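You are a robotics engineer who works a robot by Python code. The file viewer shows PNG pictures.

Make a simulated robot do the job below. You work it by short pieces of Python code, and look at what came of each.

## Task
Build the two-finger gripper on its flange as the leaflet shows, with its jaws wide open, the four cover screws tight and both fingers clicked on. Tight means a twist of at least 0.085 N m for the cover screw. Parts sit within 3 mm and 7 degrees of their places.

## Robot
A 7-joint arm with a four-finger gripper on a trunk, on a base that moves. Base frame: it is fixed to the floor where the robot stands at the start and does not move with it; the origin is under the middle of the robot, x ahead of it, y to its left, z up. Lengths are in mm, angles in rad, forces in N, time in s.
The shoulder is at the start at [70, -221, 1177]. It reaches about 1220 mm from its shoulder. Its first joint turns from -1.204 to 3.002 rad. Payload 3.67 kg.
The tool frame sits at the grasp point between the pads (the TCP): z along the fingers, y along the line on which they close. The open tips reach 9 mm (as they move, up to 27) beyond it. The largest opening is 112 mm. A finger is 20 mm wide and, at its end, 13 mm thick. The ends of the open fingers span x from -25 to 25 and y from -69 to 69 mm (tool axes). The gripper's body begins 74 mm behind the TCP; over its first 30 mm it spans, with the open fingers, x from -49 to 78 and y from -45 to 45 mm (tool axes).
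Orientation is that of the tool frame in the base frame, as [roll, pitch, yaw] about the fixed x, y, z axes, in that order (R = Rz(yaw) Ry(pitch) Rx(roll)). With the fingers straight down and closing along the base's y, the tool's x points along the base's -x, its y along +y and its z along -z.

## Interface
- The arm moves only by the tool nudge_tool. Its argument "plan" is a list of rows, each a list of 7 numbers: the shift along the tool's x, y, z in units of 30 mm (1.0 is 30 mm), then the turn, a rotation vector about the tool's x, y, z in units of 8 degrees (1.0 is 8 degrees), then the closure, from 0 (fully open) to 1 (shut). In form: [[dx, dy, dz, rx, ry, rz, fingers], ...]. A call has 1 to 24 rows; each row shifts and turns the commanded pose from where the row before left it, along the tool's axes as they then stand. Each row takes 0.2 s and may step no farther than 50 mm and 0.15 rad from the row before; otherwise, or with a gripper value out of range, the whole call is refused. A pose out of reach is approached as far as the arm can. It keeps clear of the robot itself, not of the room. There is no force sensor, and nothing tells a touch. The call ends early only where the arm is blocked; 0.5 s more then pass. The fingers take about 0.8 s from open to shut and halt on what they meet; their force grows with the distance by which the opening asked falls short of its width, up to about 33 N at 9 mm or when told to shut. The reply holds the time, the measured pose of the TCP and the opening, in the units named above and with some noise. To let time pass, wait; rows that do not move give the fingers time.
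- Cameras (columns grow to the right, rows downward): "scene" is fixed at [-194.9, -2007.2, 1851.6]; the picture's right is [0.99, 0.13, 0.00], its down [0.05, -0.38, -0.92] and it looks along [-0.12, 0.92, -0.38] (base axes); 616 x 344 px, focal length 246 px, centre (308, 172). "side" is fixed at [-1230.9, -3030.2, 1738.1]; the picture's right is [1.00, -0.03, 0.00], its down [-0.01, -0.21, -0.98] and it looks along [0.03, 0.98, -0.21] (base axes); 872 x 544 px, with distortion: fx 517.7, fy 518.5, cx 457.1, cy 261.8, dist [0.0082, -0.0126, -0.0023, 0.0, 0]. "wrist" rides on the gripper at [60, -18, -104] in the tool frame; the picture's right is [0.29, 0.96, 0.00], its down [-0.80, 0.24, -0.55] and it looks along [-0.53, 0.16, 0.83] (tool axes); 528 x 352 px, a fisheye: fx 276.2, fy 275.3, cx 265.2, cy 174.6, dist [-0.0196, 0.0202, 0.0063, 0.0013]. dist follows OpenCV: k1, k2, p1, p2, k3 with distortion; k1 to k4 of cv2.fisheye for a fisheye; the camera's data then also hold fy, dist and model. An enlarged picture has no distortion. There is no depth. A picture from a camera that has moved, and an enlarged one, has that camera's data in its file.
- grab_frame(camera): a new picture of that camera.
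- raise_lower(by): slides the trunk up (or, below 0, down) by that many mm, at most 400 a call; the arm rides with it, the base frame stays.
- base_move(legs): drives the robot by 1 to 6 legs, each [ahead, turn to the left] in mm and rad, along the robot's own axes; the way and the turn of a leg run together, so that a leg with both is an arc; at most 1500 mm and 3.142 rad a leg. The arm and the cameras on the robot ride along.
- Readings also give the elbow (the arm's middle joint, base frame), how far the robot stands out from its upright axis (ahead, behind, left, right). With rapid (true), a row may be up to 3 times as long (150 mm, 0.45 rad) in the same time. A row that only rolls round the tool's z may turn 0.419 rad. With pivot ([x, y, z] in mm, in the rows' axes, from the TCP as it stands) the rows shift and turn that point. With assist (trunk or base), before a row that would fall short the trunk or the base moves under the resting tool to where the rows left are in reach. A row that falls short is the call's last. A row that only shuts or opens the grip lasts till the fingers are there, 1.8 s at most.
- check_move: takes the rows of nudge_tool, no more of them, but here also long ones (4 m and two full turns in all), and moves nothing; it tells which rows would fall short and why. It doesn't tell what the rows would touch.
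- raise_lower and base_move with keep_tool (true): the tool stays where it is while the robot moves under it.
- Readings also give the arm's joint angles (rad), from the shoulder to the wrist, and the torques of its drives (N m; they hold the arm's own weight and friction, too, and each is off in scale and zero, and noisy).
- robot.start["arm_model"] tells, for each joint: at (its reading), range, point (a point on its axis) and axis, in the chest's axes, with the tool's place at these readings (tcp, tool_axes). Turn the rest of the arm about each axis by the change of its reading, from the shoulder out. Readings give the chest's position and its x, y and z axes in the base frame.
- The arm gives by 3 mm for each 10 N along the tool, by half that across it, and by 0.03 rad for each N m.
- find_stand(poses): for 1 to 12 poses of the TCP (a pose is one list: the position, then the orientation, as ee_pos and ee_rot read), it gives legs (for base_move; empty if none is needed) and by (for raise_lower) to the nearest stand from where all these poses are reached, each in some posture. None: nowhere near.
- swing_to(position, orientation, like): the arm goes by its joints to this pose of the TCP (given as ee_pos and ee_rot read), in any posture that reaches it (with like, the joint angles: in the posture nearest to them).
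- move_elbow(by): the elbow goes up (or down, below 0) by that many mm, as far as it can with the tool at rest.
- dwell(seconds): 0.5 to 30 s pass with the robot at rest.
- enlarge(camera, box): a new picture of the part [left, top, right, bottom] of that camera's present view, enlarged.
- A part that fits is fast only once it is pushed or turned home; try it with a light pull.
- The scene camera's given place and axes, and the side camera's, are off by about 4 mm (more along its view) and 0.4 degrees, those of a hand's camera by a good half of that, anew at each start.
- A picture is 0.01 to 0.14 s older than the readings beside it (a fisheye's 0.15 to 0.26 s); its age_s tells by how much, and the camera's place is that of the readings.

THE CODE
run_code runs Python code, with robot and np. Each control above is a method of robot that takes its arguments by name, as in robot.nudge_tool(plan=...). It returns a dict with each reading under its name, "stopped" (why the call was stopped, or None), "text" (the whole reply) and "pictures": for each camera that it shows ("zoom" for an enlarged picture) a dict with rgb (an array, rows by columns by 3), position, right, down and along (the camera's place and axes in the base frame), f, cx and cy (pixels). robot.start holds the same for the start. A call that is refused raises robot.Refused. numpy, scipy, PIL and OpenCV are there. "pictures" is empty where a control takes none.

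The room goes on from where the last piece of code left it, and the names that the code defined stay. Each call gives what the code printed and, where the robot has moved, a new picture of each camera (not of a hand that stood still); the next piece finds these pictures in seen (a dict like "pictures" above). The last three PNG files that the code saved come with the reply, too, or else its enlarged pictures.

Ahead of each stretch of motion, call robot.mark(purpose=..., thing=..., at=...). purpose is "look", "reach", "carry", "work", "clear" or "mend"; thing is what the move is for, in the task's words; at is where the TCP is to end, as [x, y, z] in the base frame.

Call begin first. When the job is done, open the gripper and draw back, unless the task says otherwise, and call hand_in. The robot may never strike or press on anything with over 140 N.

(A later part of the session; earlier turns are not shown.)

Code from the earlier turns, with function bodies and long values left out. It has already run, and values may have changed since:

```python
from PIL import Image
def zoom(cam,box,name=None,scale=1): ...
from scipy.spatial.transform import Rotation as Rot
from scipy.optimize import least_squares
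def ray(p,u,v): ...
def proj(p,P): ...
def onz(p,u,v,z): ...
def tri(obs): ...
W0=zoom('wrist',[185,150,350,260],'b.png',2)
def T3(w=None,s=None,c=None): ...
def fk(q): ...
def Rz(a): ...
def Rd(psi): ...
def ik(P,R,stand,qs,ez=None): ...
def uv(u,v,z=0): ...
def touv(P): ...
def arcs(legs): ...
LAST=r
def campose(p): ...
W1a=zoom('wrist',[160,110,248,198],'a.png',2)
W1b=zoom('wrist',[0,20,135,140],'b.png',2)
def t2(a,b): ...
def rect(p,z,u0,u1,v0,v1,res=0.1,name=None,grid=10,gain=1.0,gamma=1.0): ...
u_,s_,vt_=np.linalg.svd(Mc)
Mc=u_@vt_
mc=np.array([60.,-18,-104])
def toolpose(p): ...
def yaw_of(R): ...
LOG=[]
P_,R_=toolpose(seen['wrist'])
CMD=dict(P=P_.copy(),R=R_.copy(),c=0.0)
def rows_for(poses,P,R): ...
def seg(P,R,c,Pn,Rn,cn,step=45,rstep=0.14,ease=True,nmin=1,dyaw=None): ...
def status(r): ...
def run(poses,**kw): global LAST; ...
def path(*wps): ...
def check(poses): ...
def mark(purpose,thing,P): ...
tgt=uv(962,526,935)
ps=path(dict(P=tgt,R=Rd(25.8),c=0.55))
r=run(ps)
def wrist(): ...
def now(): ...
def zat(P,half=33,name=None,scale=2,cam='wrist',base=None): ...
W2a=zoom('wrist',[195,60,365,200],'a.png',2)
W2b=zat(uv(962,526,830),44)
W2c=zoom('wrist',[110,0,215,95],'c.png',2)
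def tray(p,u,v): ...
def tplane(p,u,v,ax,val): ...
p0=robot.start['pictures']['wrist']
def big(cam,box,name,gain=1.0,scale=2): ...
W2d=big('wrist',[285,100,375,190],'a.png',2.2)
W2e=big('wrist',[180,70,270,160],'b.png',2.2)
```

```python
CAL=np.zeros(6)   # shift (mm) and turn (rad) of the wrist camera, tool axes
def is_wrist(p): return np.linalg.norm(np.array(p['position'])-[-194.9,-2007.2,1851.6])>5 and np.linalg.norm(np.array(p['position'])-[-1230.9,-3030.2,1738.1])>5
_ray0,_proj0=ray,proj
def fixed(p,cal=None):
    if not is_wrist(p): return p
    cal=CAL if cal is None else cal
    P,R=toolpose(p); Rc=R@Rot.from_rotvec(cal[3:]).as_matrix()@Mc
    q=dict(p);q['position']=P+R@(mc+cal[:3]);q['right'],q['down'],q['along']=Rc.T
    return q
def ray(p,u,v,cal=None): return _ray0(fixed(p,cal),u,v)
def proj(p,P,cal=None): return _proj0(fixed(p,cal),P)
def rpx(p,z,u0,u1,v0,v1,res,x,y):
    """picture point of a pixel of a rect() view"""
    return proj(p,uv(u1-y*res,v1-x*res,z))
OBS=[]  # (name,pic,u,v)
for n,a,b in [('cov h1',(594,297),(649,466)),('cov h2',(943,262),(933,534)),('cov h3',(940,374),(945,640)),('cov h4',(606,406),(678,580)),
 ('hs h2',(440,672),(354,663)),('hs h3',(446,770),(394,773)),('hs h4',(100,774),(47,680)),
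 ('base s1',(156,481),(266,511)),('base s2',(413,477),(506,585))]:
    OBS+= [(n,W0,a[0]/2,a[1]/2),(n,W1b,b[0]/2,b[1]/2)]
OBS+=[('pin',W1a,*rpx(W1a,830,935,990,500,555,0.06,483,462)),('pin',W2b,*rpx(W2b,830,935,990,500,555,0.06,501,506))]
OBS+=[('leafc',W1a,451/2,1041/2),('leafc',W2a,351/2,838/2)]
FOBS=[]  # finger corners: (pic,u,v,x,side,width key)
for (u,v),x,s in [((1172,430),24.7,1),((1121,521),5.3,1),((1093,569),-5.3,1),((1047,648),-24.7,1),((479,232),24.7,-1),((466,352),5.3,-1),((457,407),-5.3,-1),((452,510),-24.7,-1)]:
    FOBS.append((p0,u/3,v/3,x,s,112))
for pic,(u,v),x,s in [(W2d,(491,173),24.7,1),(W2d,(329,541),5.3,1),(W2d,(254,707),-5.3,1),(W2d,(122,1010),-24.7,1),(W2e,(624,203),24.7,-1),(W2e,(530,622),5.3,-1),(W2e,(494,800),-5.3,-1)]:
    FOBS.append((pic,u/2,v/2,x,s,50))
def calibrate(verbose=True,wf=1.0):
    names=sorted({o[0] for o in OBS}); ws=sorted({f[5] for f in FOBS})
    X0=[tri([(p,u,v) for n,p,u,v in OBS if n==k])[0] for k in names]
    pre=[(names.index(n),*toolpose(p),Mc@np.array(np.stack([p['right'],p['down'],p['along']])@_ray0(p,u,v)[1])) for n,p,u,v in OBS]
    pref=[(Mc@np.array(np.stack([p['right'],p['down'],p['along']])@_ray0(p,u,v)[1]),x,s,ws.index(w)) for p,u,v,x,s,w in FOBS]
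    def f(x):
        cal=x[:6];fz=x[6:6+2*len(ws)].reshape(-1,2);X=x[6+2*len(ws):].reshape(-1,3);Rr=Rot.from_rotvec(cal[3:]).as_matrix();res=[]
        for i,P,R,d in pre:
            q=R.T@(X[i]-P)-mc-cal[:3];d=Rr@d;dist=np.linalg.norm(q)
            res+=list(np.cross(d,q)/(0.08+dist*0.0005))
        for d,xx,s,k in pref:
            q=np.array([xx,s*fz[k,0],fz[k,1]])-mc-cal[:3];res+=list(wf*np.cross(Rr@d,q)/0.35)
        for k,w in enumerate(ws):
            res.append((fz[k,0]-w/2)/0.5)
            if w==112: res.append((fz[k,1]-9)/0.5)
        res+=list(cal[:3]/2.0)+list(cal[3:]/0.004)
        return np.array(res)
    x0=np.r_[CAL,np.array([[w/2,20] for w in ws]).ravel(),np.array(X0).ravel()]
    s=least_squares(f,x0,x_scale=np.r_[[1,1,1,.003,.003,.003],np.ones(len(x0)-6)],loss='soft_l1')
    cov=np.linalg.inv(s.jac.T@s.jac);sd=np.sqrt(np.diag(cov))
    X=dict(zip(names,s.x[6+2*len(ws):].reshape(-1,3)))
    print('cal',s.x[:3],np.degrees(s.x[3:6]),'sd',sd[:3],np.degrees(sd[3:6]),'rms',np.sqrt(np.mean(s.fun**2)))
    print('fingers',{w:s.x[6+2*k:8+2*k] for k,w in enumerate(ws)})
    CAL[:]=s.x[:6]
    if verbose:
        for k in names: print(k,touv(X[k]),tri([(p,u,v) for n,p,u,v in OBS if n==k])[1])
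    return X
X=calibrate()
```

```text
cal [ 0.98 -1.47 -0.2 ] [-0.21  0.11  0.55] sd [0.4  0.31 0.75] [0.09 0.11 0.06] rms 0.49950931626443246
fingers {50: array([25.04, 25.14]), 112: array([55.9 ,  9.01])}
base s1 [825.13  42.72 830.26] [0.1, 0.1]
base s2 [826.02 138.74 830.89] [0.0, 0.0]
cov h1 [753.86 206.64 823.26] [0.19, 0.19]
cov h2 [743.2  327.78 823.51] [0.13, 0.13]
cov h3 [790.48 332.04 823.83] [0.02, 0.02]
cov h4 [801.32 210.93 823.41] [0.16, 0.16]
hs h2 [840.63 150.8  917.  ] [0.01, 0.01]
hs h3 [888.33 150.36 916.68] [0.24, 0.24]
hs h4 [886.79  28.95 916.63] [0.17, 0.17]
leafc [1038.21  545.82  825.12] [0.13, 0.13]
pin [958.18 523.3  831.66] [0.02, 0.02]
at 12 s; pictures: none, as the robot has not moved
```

```python
P,R=now()
pin=onz(W2b,*_proj0(W2b,uv(959.6,524.8,830)),830.5); print(touv(pin))
def goal(P,R=None):
    """commanded pose that should bring the measured pose to P,R (keeps the present offset)"""
    Pm,Rm=now()
    out=dict(P=np.array(P)+(CMD['P']-Pm))
    if R is not None: out['R']=R@Rm.T@CMD['R']
    return out
tgt=np.array([pin[0],pin[1],851.5])
r=run(path(dict(**goal(tgt,Rd(26.0)),step=28,c=0.58)))
W3=big('wrist',[200,70,350,220],'a.png',1.6)
P,R=now();print(touv(P-tgt))
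rect(W3,830.5,930,990,495,555,0.06,'b.png',gain=1.6);
```

```text
[958.47 523.31 830.5 ]
NOTE ["joints allow a turn about the tool's z of: [4.538, -1.047]"]
t 13.4 cam-tcp [961.49 524.3  857.93] yaw 25.86 err [-0.52 -0.01  4.26] rot err(deg) [ 0.69 -0.24 -0.12] ee-cam [ 0.94  1.   -0.23] w 47.9 stopped None
   q [ 1.77 -0.01  1.12  1.46  1.84  1.15 -1.88] tq [38.96  2.8   9.66 -2.1  -0.08  0.92  0.19] elbow [ 853.27   91.92 1263.6 ]
[3.02 0.99 6.43]
at 13 s; pictures: scene, wrist, side, a.png, b.png
```

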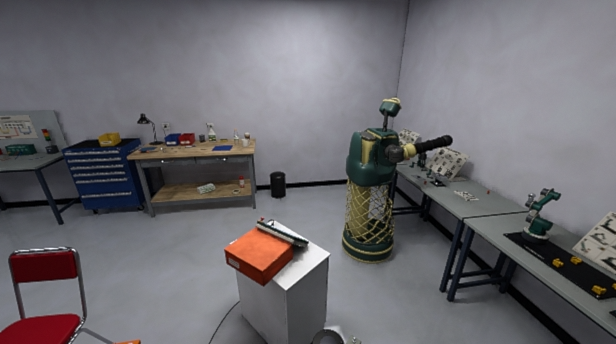

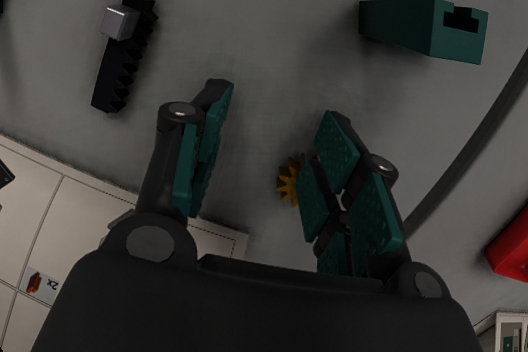

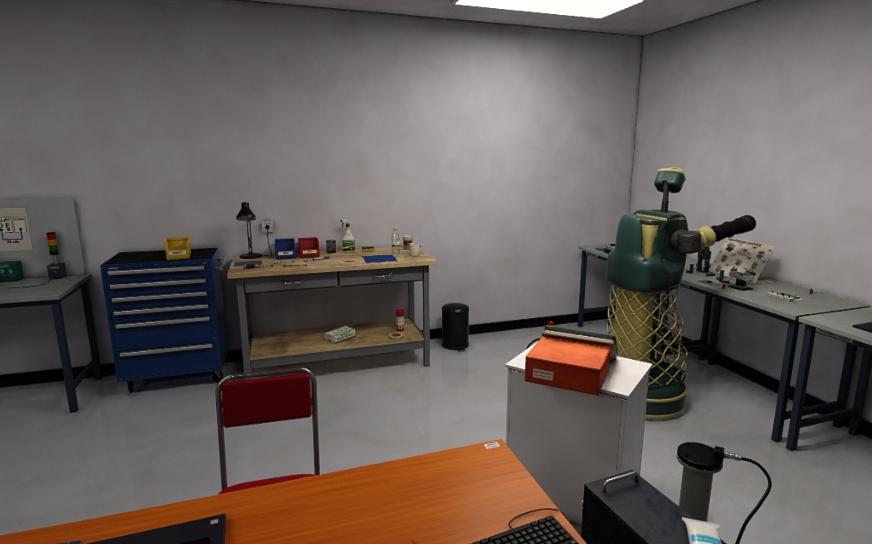

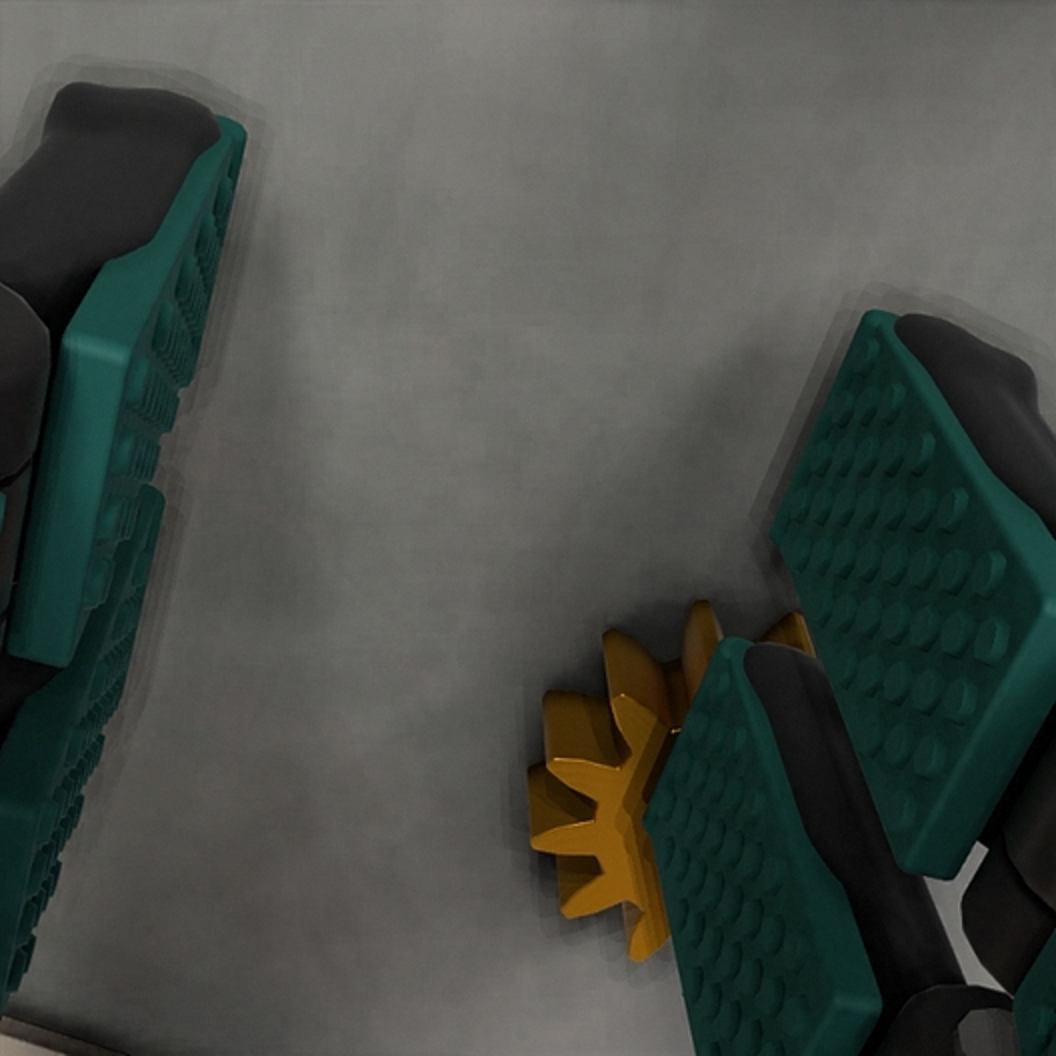

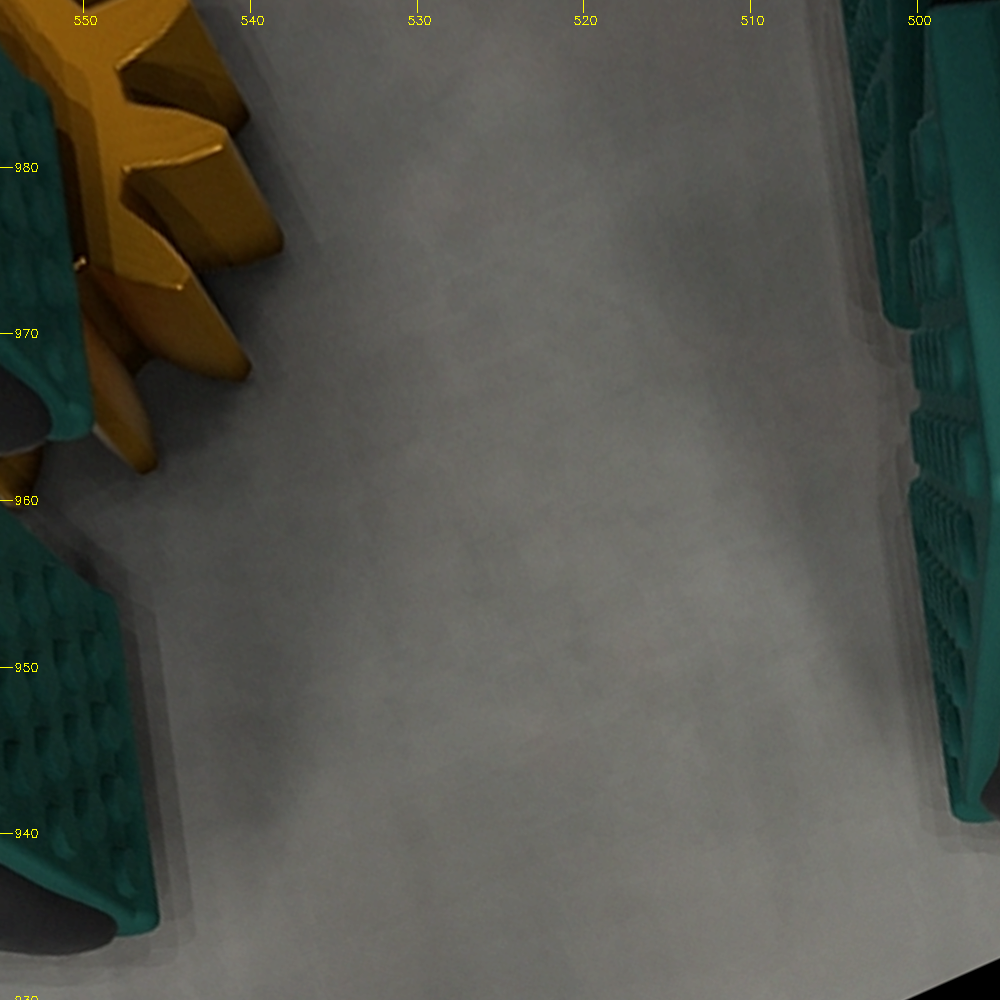

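```python
pw=wrist()
print(pw['age_s'],proj(pw,X['leafc']),proj(pw,X['pin']))
print('leaf corner now',touv(onz(pw,248,233,825)))
print('rack1 corner before',touv(onz(W2c,433/2,848/2,830.5)),'now',touv(onz(pw,91,105,830.5)))
print('stud before',touv(onz(W2c,590/2,345/2,843)),'now',touv(onz(pw,113,23,843)))
print(LAST['text'])
zoom('side',[690,245,745,290],'a.png',1.3)
zoom('scene',[398,150,440,180],'b.png',1.8)
```

```text
0.181 [250.14 234.53] [267.93 132.81]
leaf corner now [1037.47  543.88  825.  ]
rack1 corner before [979.85 422.8  830.5 ] now [979.47 423.66 830.5 ]
stud before [927.7  433.64 843.  ] now [928.42 434.15 843.  ]
time_s: 13.4
ee_pos: [753.0, 797.0, 857.7]
ee_rot: [3.131, 0.003, -2.689]
gripper_width: 47.9
joint angles: [1.766, -0.014, 1.122, 1.457, 1.838, 1.147, -1.88]
joint torques: [38.96, 2.8, 9.66, -2.1, -0.08, 0.92, 0.19]
elbow: [783.1, 351.1, 1263.6]
joints allow a turn about the tool's z of: [4.538, -1.047]
trunk travel left (down, up): [-625.0, 215.0]
robot x, y, heading: [174.9, 326.4, 0.342]
stands out: [757.0, 280.0, 302.0, 300.0]
chest position: [170.7, 324.8, 1176.5]
chest axes: [[0.9412, 0.3377, 0.0011], [-0.3377, 0.9412, 0.0004], [-0.0009, -0.0008, 1.0]]
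at 13 s; pictures: a.png, b.png
```

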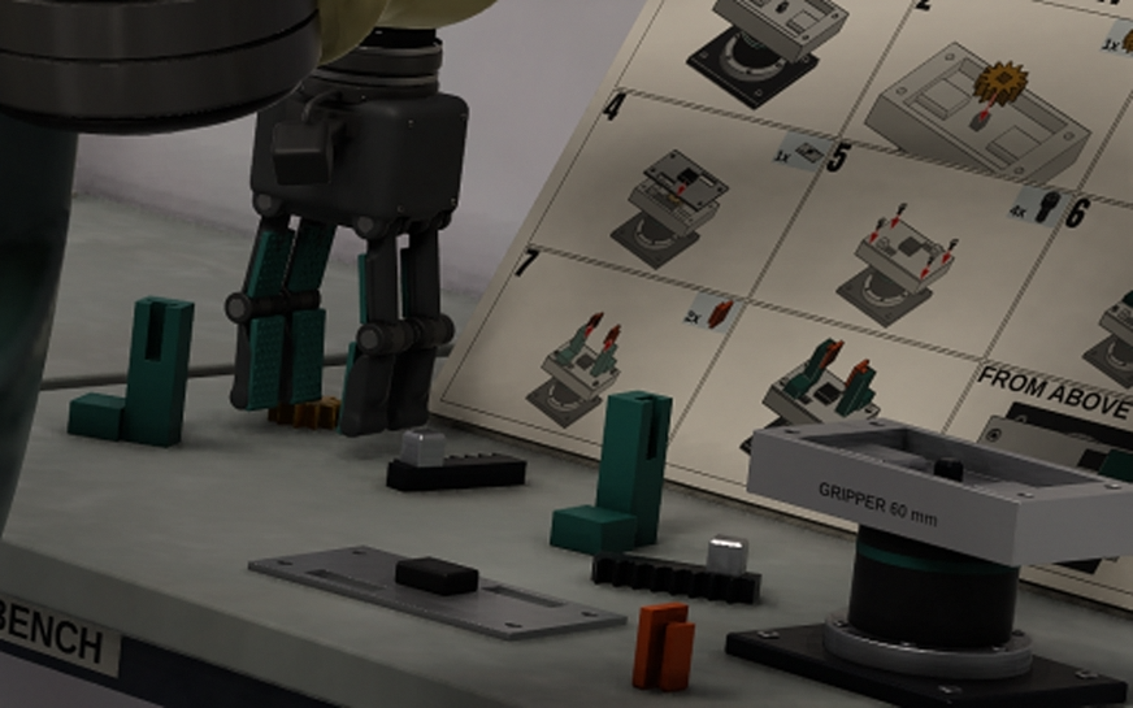

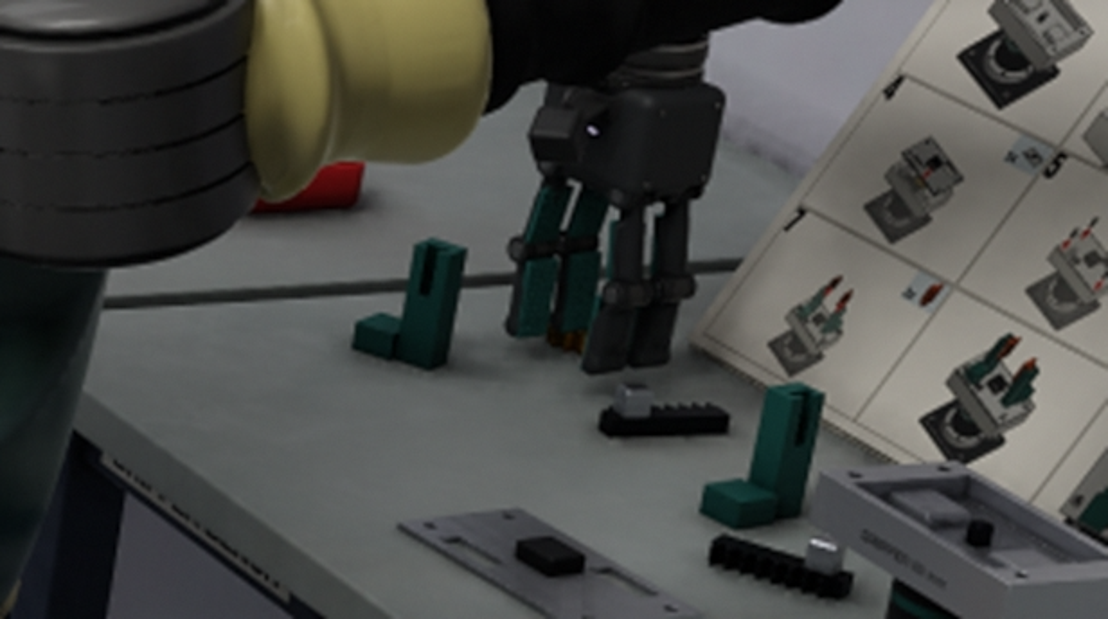

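```python
mark('mend','pinion',uv(985,556,885))
r=run(path(dict(P=CMD['P']+[0,0,22],step=25),dict(P=uv(986,556,888),R=Rd(26),c=0.55,step=25)))
W4=big('wrist',[215,70,325,180],'a.png',1.6)
rect(W4,831,958,1013,528,583,0.06,'b.png',gain=1.6);
```

```text
NOTE ["joints allow a turn about the tool's z of: [4.363, -1.047]"]
t 14.6 cam-tcp [983.18 555.42 886.47] yaw 25.91 err [-2.82 -0.58 -1.53] rot err(deg) [ 0.   -0.07 -0.09] ee-cam [0.59 0.59 1.23] w 51.3 stopped None
   q [ 1.77 -0.07  1.16  1.34  1.88  1.22 -1.94] tq [49.57  2.78 17.02 -4.57 -0.17 -0.05  0.16] elbow [ 846.08  122.55 1265.8 ]
at 15 s; pictures: scene, wrist, side, a.png, b.png
```

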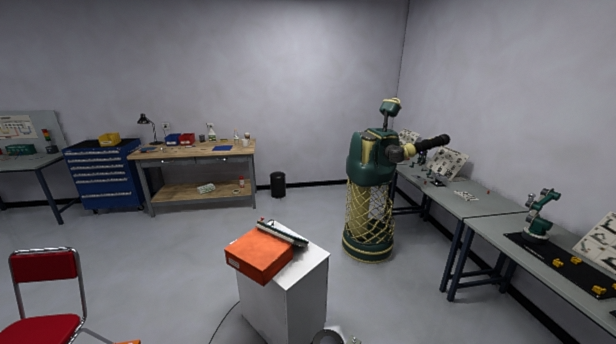

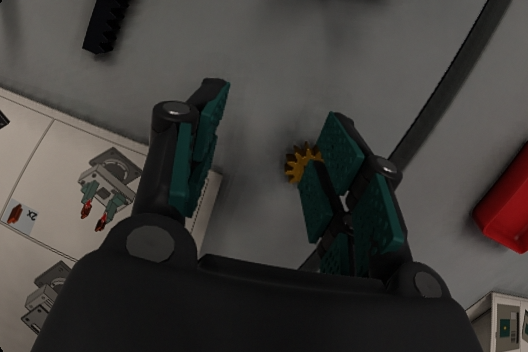

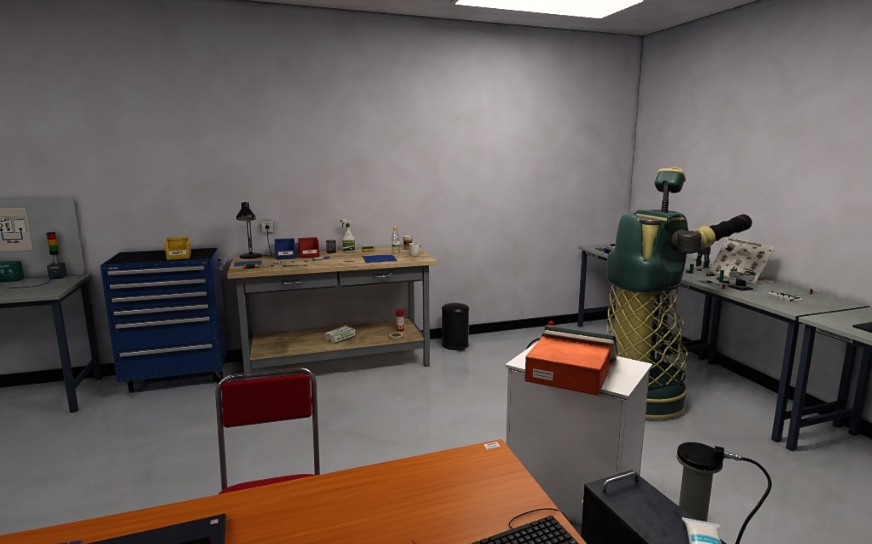

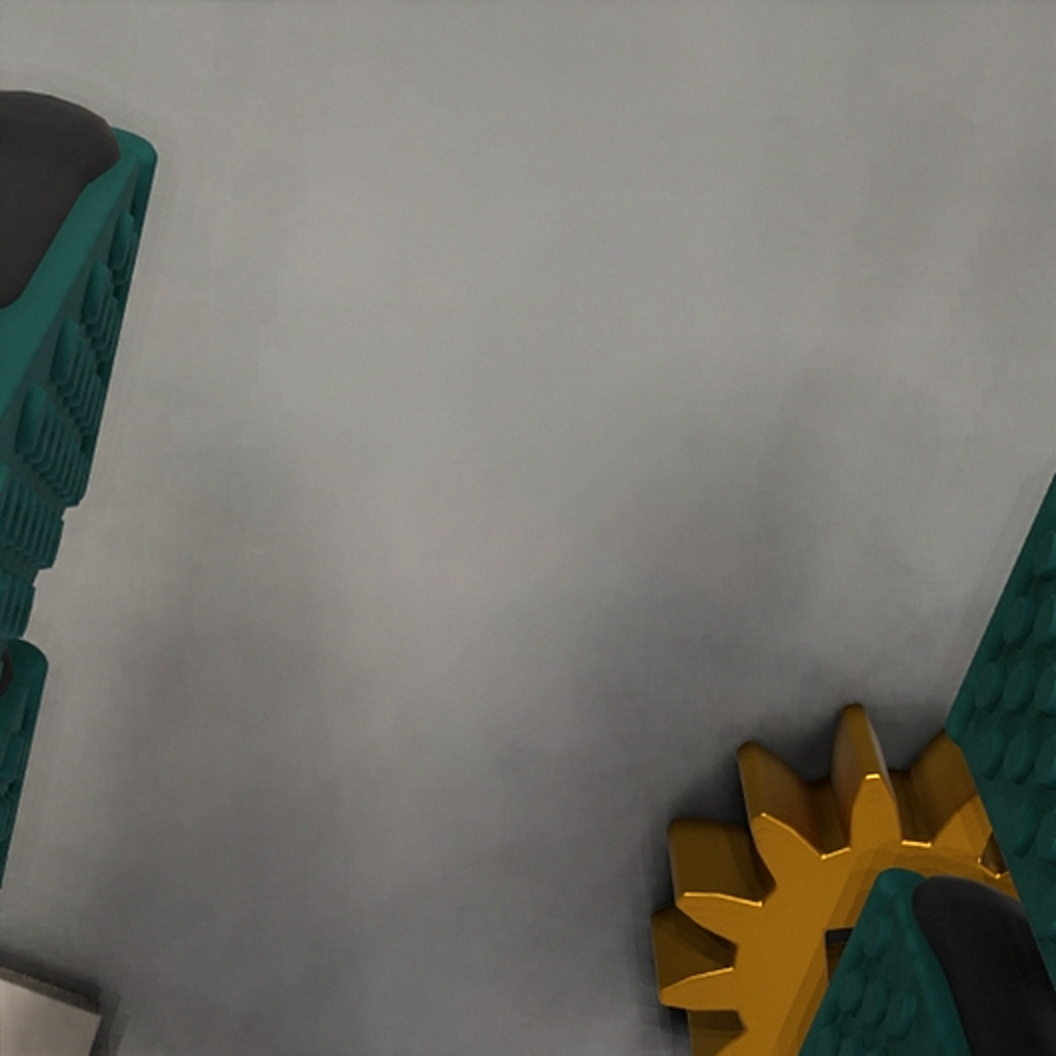

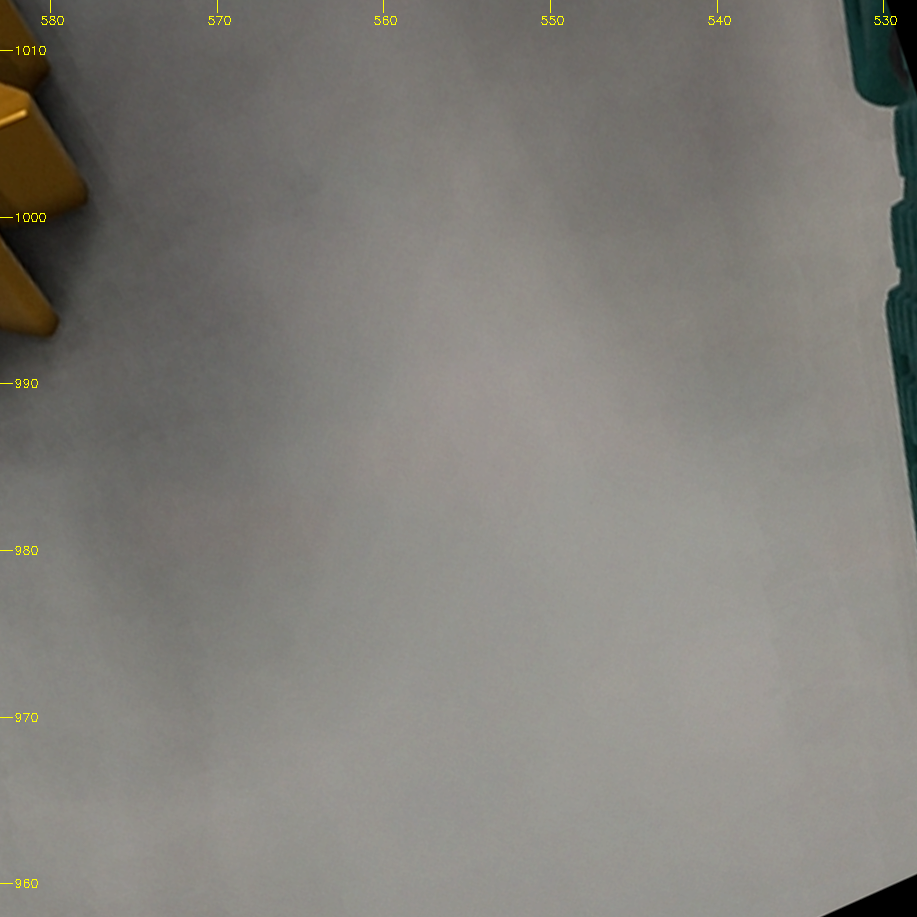

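```python
S4=zoom('side',[690,245,735,285],'a.png',1.3)
C4=zoom('scene',[400,152,432,176],'b.png',1.8)
W4=big('wrist',[260,120,350,210],'c.png',1.6)
print(touv(onz(W4,528*(305-260)/90,528*(165-120)/90,831)))
```

```text
[1002.72  594.08  831.  ]
at 15 s; pictures: a.png, b.png, c.png
```

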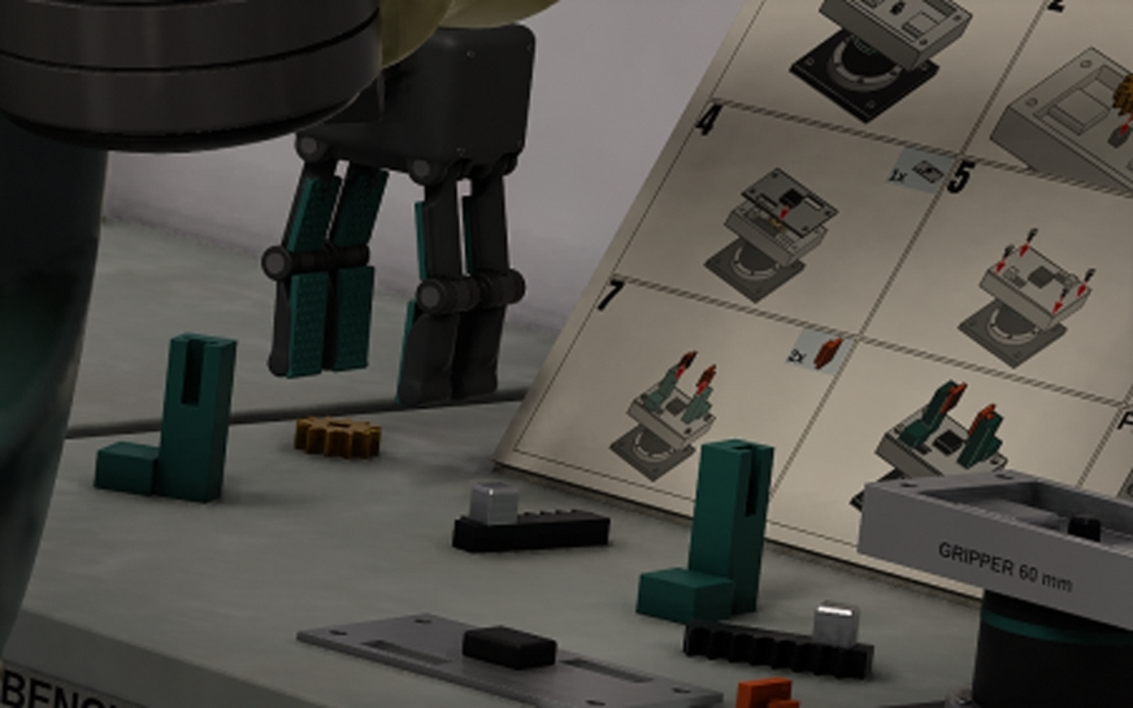

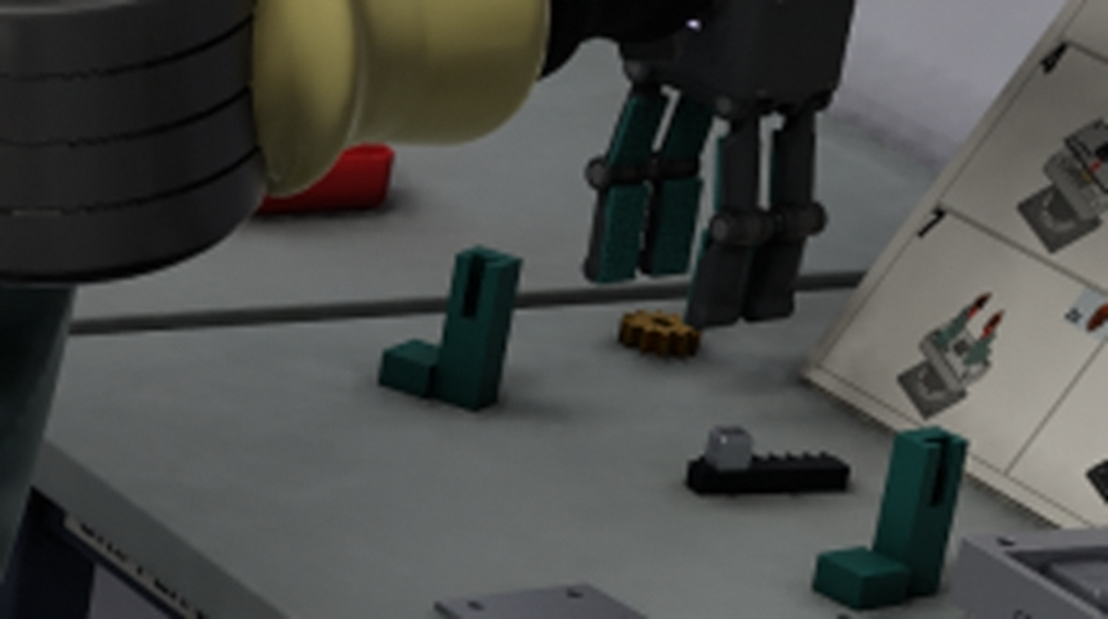

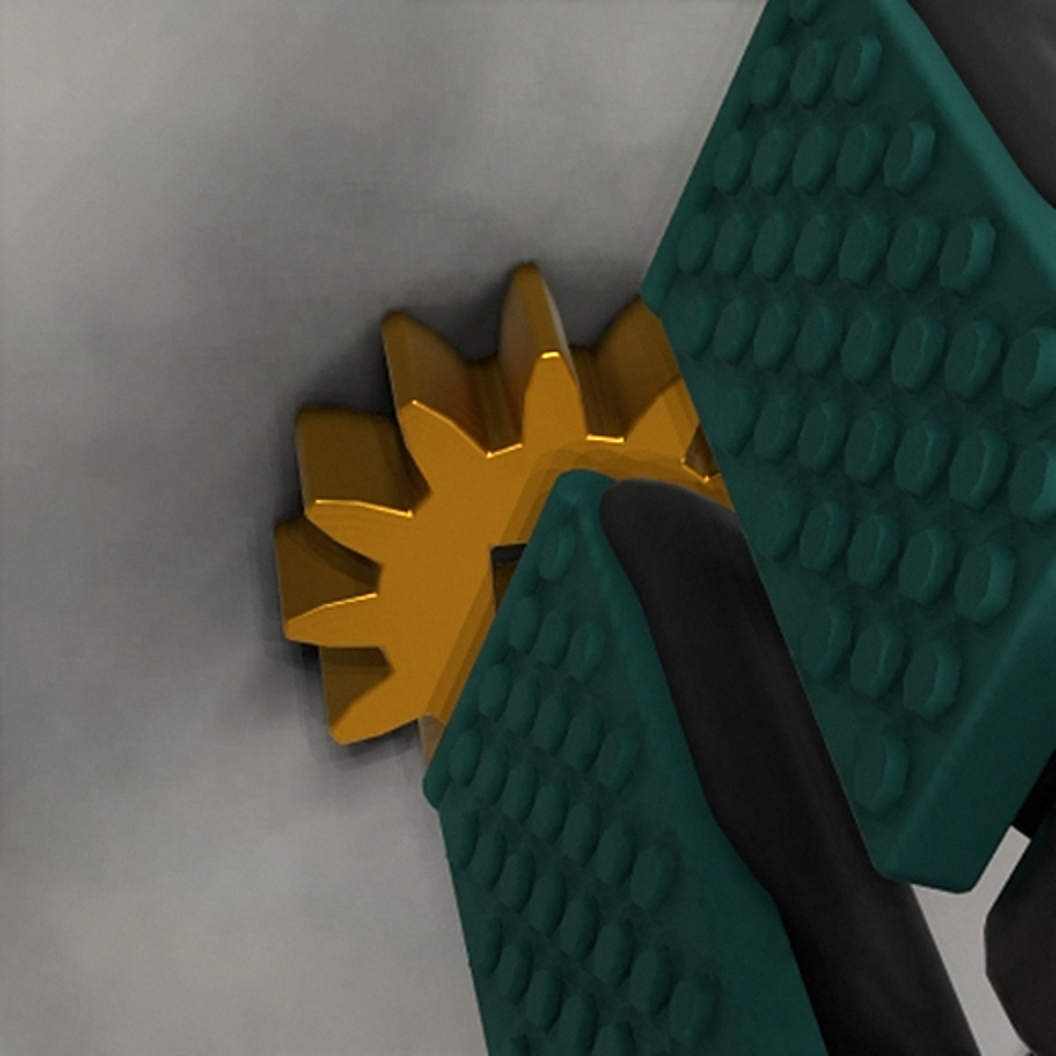

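```python
rect(W4,831,980,1035,570,625,0.06,'a.png',gain=1.6);
tips=[(550,353),(409,404),(311,508),(285,630),(338,741)]
def fit_pinion(pic,tips,z,scale=2,sgn=1):
    pts=np.array([touv(onz(pic,u/scale,v/scale,z))[:2] for u,v in tips])
    def f(x):
        a=np.radians(x[2]+sgn*30*np.arange(len(pts)))
        return (pts-x[:2]-x[3]*np.stack([np.cos(a),np.sin(a)],1)).ravel()
    best=min((least_squares(f,[*pts.mean(0),a0,17]) for a0 in range(0,360,60)),key=lambda s:s.cost)
    return best.x,best.cost
print(fit_pinion(W4,tips,831,sgn=1),fit_pinion(W4,tips,831,sgn=-1))
print(touv(onz(W4,490/2,547/2,831)),touv(onz(W4,527/2,543/2,831)),touv(onz(W4,497/2,610/2,831)))
W4b=big('wrist',[260,120,350,210],'b.png',1.6)
print(np.abs(W4b['rgb'].astype(float)-W4['rgb']).mean())
```

```text
(array([1006.21,  598.7 , -507.88,   17.3 ]), np.float64(0.0350024122062203)) (array([1007.11,  575.41, -927.64,   13.93]), np.float64(116.49830247385378))
[1004.86  592.63  831.  ] [1003.69  594.55  831.  ] [1008.71  595.21  831.  ]
3.7981304522497705
at 15 s; pictures: a.png, b.png
```

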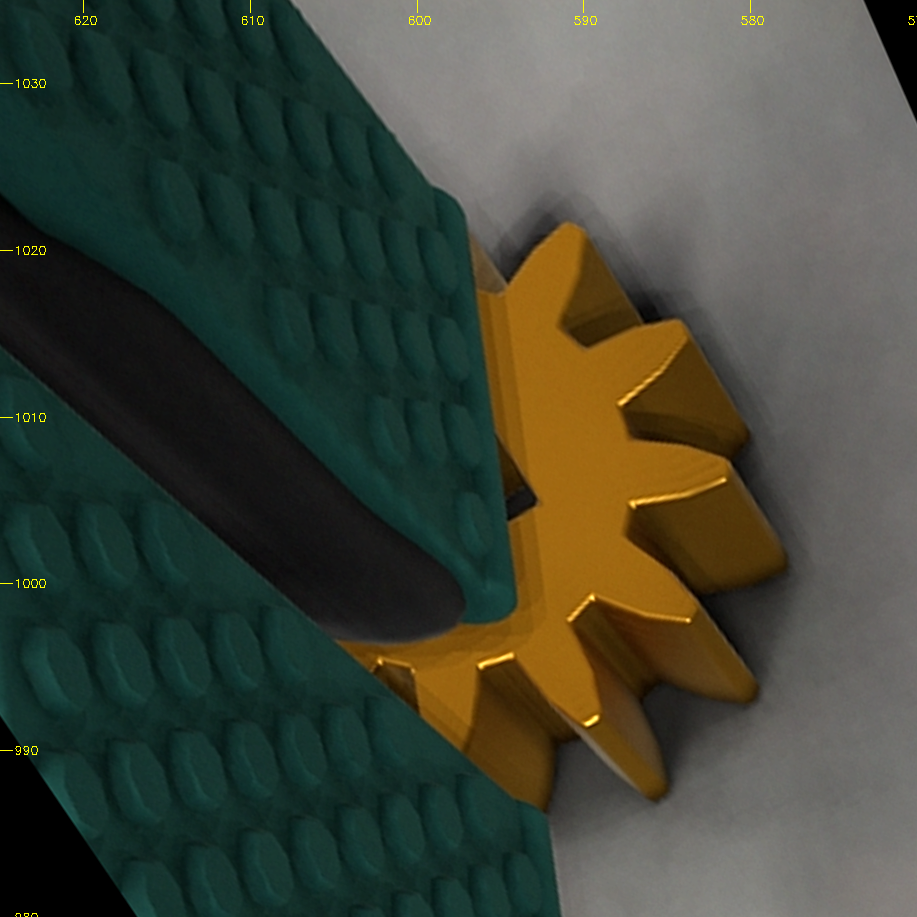

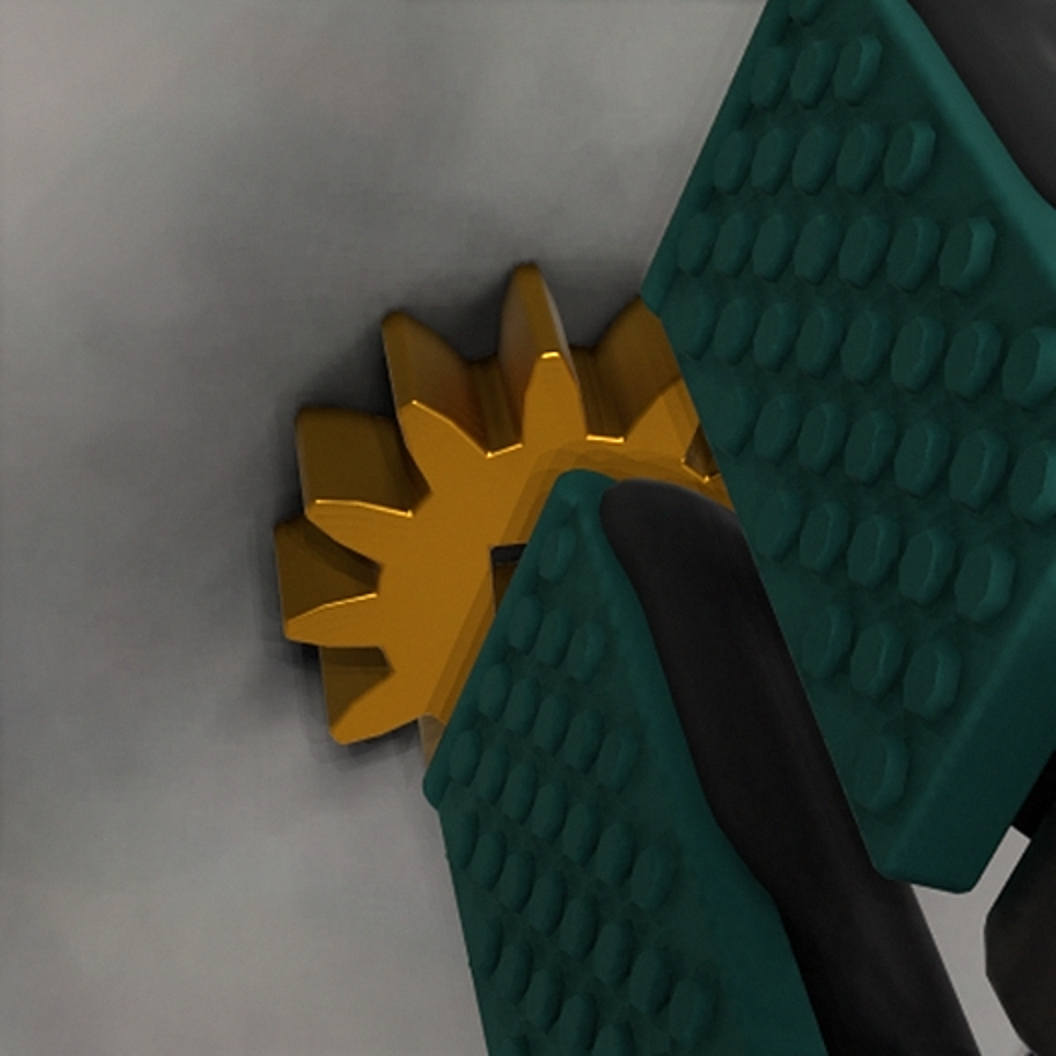

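```python
tgt=uv(1006.2,598.7,871)
mark('mend','pinion',uv(1006.2,598.7,852))
r=run(path(dict(**goal(tgt,Rd(50.1)),step=25)))
W5=big('wrist',[215,90,335,210],'a.png',1.6)
rect(W5,831,980,1035,570,625,0.06,'b.png',gain=1.6);
```

```text
NOTE ["joints allow a turn about the tool's z of: [5.585, -0.524]"]
t 16.2 cam-tcp [1006.22  601.7   870.71] yaw 50.05 err [-2.8   2.42 -1.82] rot err(deg) [ 0.15  0.07 -0.13] ee-cam [ 1.47 -1.2  -1.41] w 51.3 stopped None
   q [ 1.7  -0.16  1.18  1.16  1.87  1.25 -2.42] tq [50.09  2.39 15.94 -4.02 -0.24 -0.09  0.11] elbow [ 843.58  167.94 1231.3 ]
at 16 s; pictures: scene, wrist, side, a.png, b.png
```

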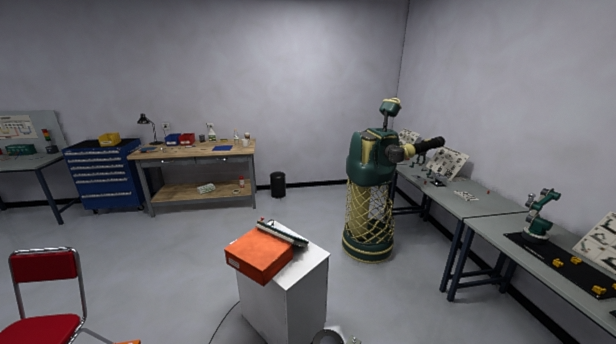

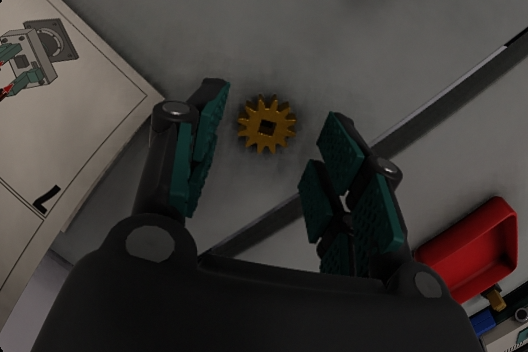

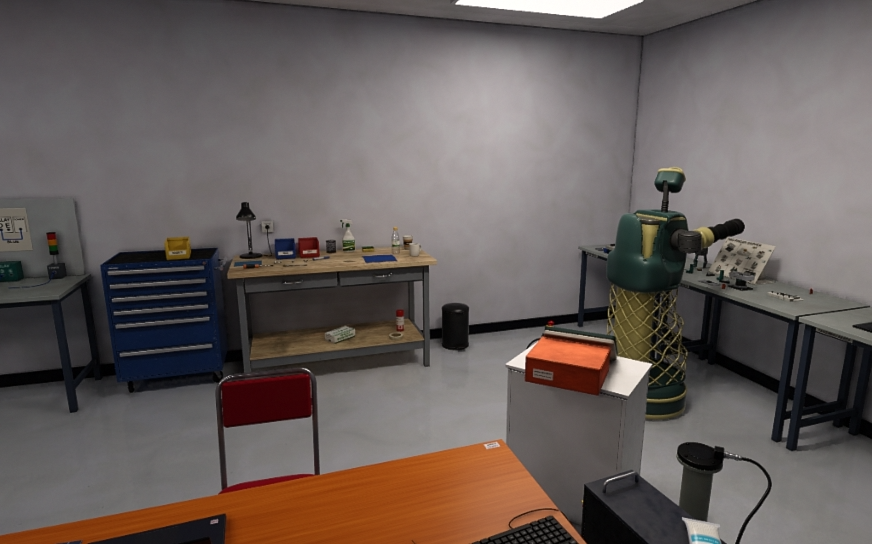

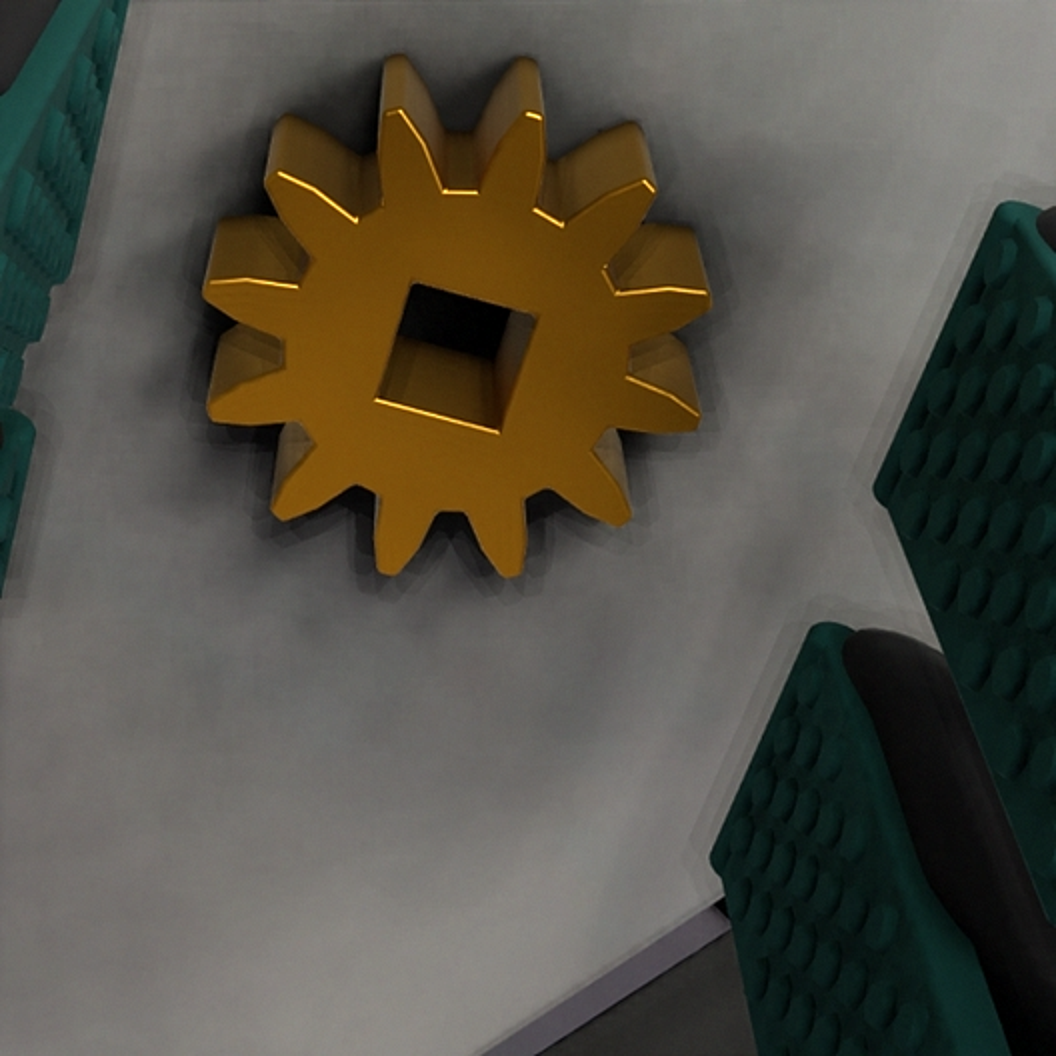

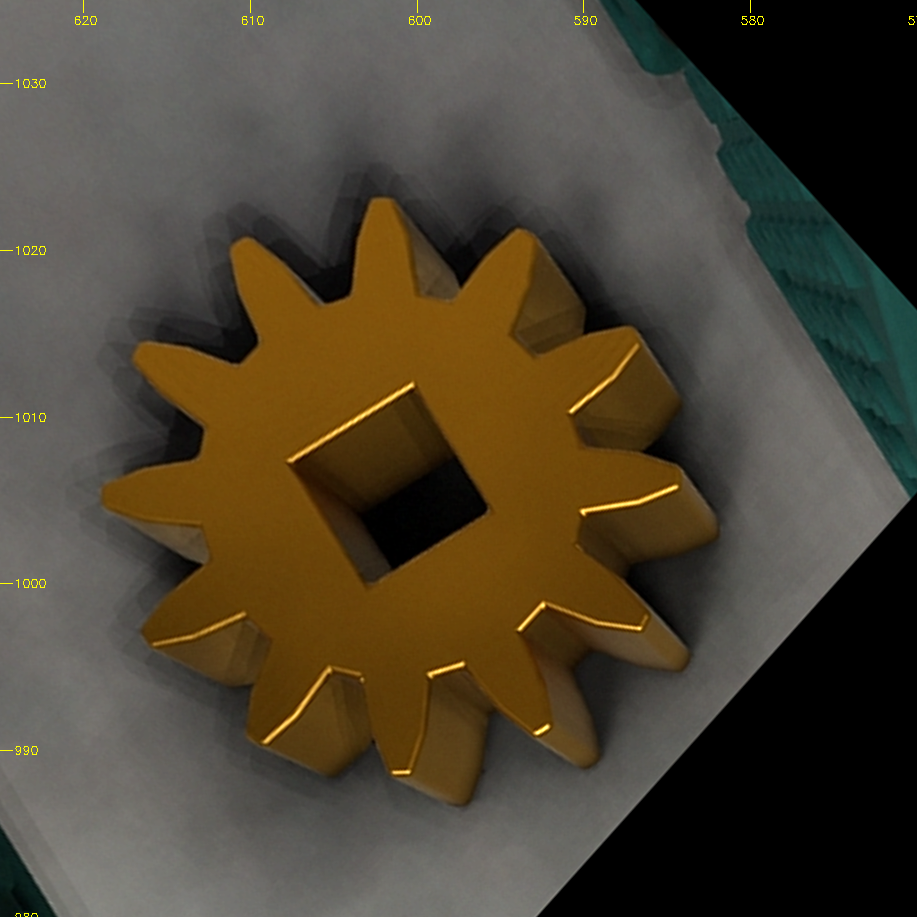

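```python
def fit_pin_tool(pic,tips,scale=2,r=17.5):
    """pinion top centre and tooth angle in the tool frame, assuming it lies level"""
    P,R=toolpose(pic)
    def f(x):
        a=np.radians(x[3]+30*np.arange(len(tips)))
        pts=np.array([uv(x[0]+r*np.cos(t),x[1]+r*np.sin(t),x[2]) for t in a])
        return (proj(pic,pts)-np.array(tips)/scale).ravel()
    c=touv(P)
    best=min((least_squares(f,[c[0],c[1],c[2]-30,a0]) for a0 in range(0,360,60)),key=lambda s:s.cost)
    x=best.x
    return x,R.T@(uv(*x[:3])-P),np.sqrt(2*best.cost/len(tips))
print(fit_pin_tool(W3,[(622,697),(551,765),(532,845),(566,916),(636,959)]))
print(fit_pin_tool(W4,tips))
t5=[(535,115),(393,111),(272,178),(205,289),(210,414),(277,516),(386,575),(514,576),(625,522),(699,423),(710,299),(652,185)]
print(fit_pin_tool(W5,t5))
for l in LOG: print(touv(l['P']-l['cP']),touv(l['ee']-l['cP']))
```

```text
(array([982.11, 559.48, 830.04, 239.92]), array([-25.06,  31.78,  28.32]), np.float64(0.7877036811226632))
(array([1007.24,  599.59,  828.96,  212.13]), array([-29.85,  40.45,  57.55]), np.float64(0.9065487831812123))
(array([1006.27,  602.14,  829.41, -148.11]), array([-0.31,  0.22, 41.3 ]), np.float64(0.4156869090346293))
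[-3.54 -1.01 -2.17] [-3.46 -0.06 -2.8 ]
[-0.52 -0.01  4.26] [0.42 0.99 4.03]
[-2.82 -0.58 -1.53] [-2.23  0.01 -0.3 ]
[-2.8   2.42 -1.82] [-1.34  1.22 -3.23]
at 16 s; pictures: none, as the robot has not moved
```

```python
def cw(w): return float(np.clip(1-w/112.,0,1))
def grip(w,n=1): return [(CMD['P'].copy(),CMD['R'].copy(),cw(w))]*n
def hold(ps,w=None,n=1):
    P,R,c=ps[-1] if ps else (CMD['P'],CMD['R'],CMD['c'])
    return ps+[(P.copy(),R.copy(),c if w is None else cw(w))]*n
mark('reach','pinion',uv(1006.2,599,853))
ps=path(dict(P=CMD['P']+[0,0,-17.5],c=cw(44),step=9))
r=run(hold(hold(ps),24))
W6=big('wrist',[215,100,335,220],'a.png',1.6)
```

```text
NOTE ["joints allow a turn about the tool's z of: [5.585, -0.524]"]
t 18.0 cam-tcp [1005.66  599.94  853.67] yaw 50.09 err [-3.36  0.66 -1.36] rot err(deg) [ 0.01  0.08 -0.1 ] ee-cam [0.89 0.61 0.23] w 31.4 stopped None
   q [ 1.68 -0.17  1.17  1.15  1.86  1.24 -2.42] tq [49.49  2.21 15.25 -4.03 -0.19 -0.02  0.1 ] elbow [ 842.73  171.79 1219.7 ]
at 18 s; pictures: scene, wrist, side, a.png
```

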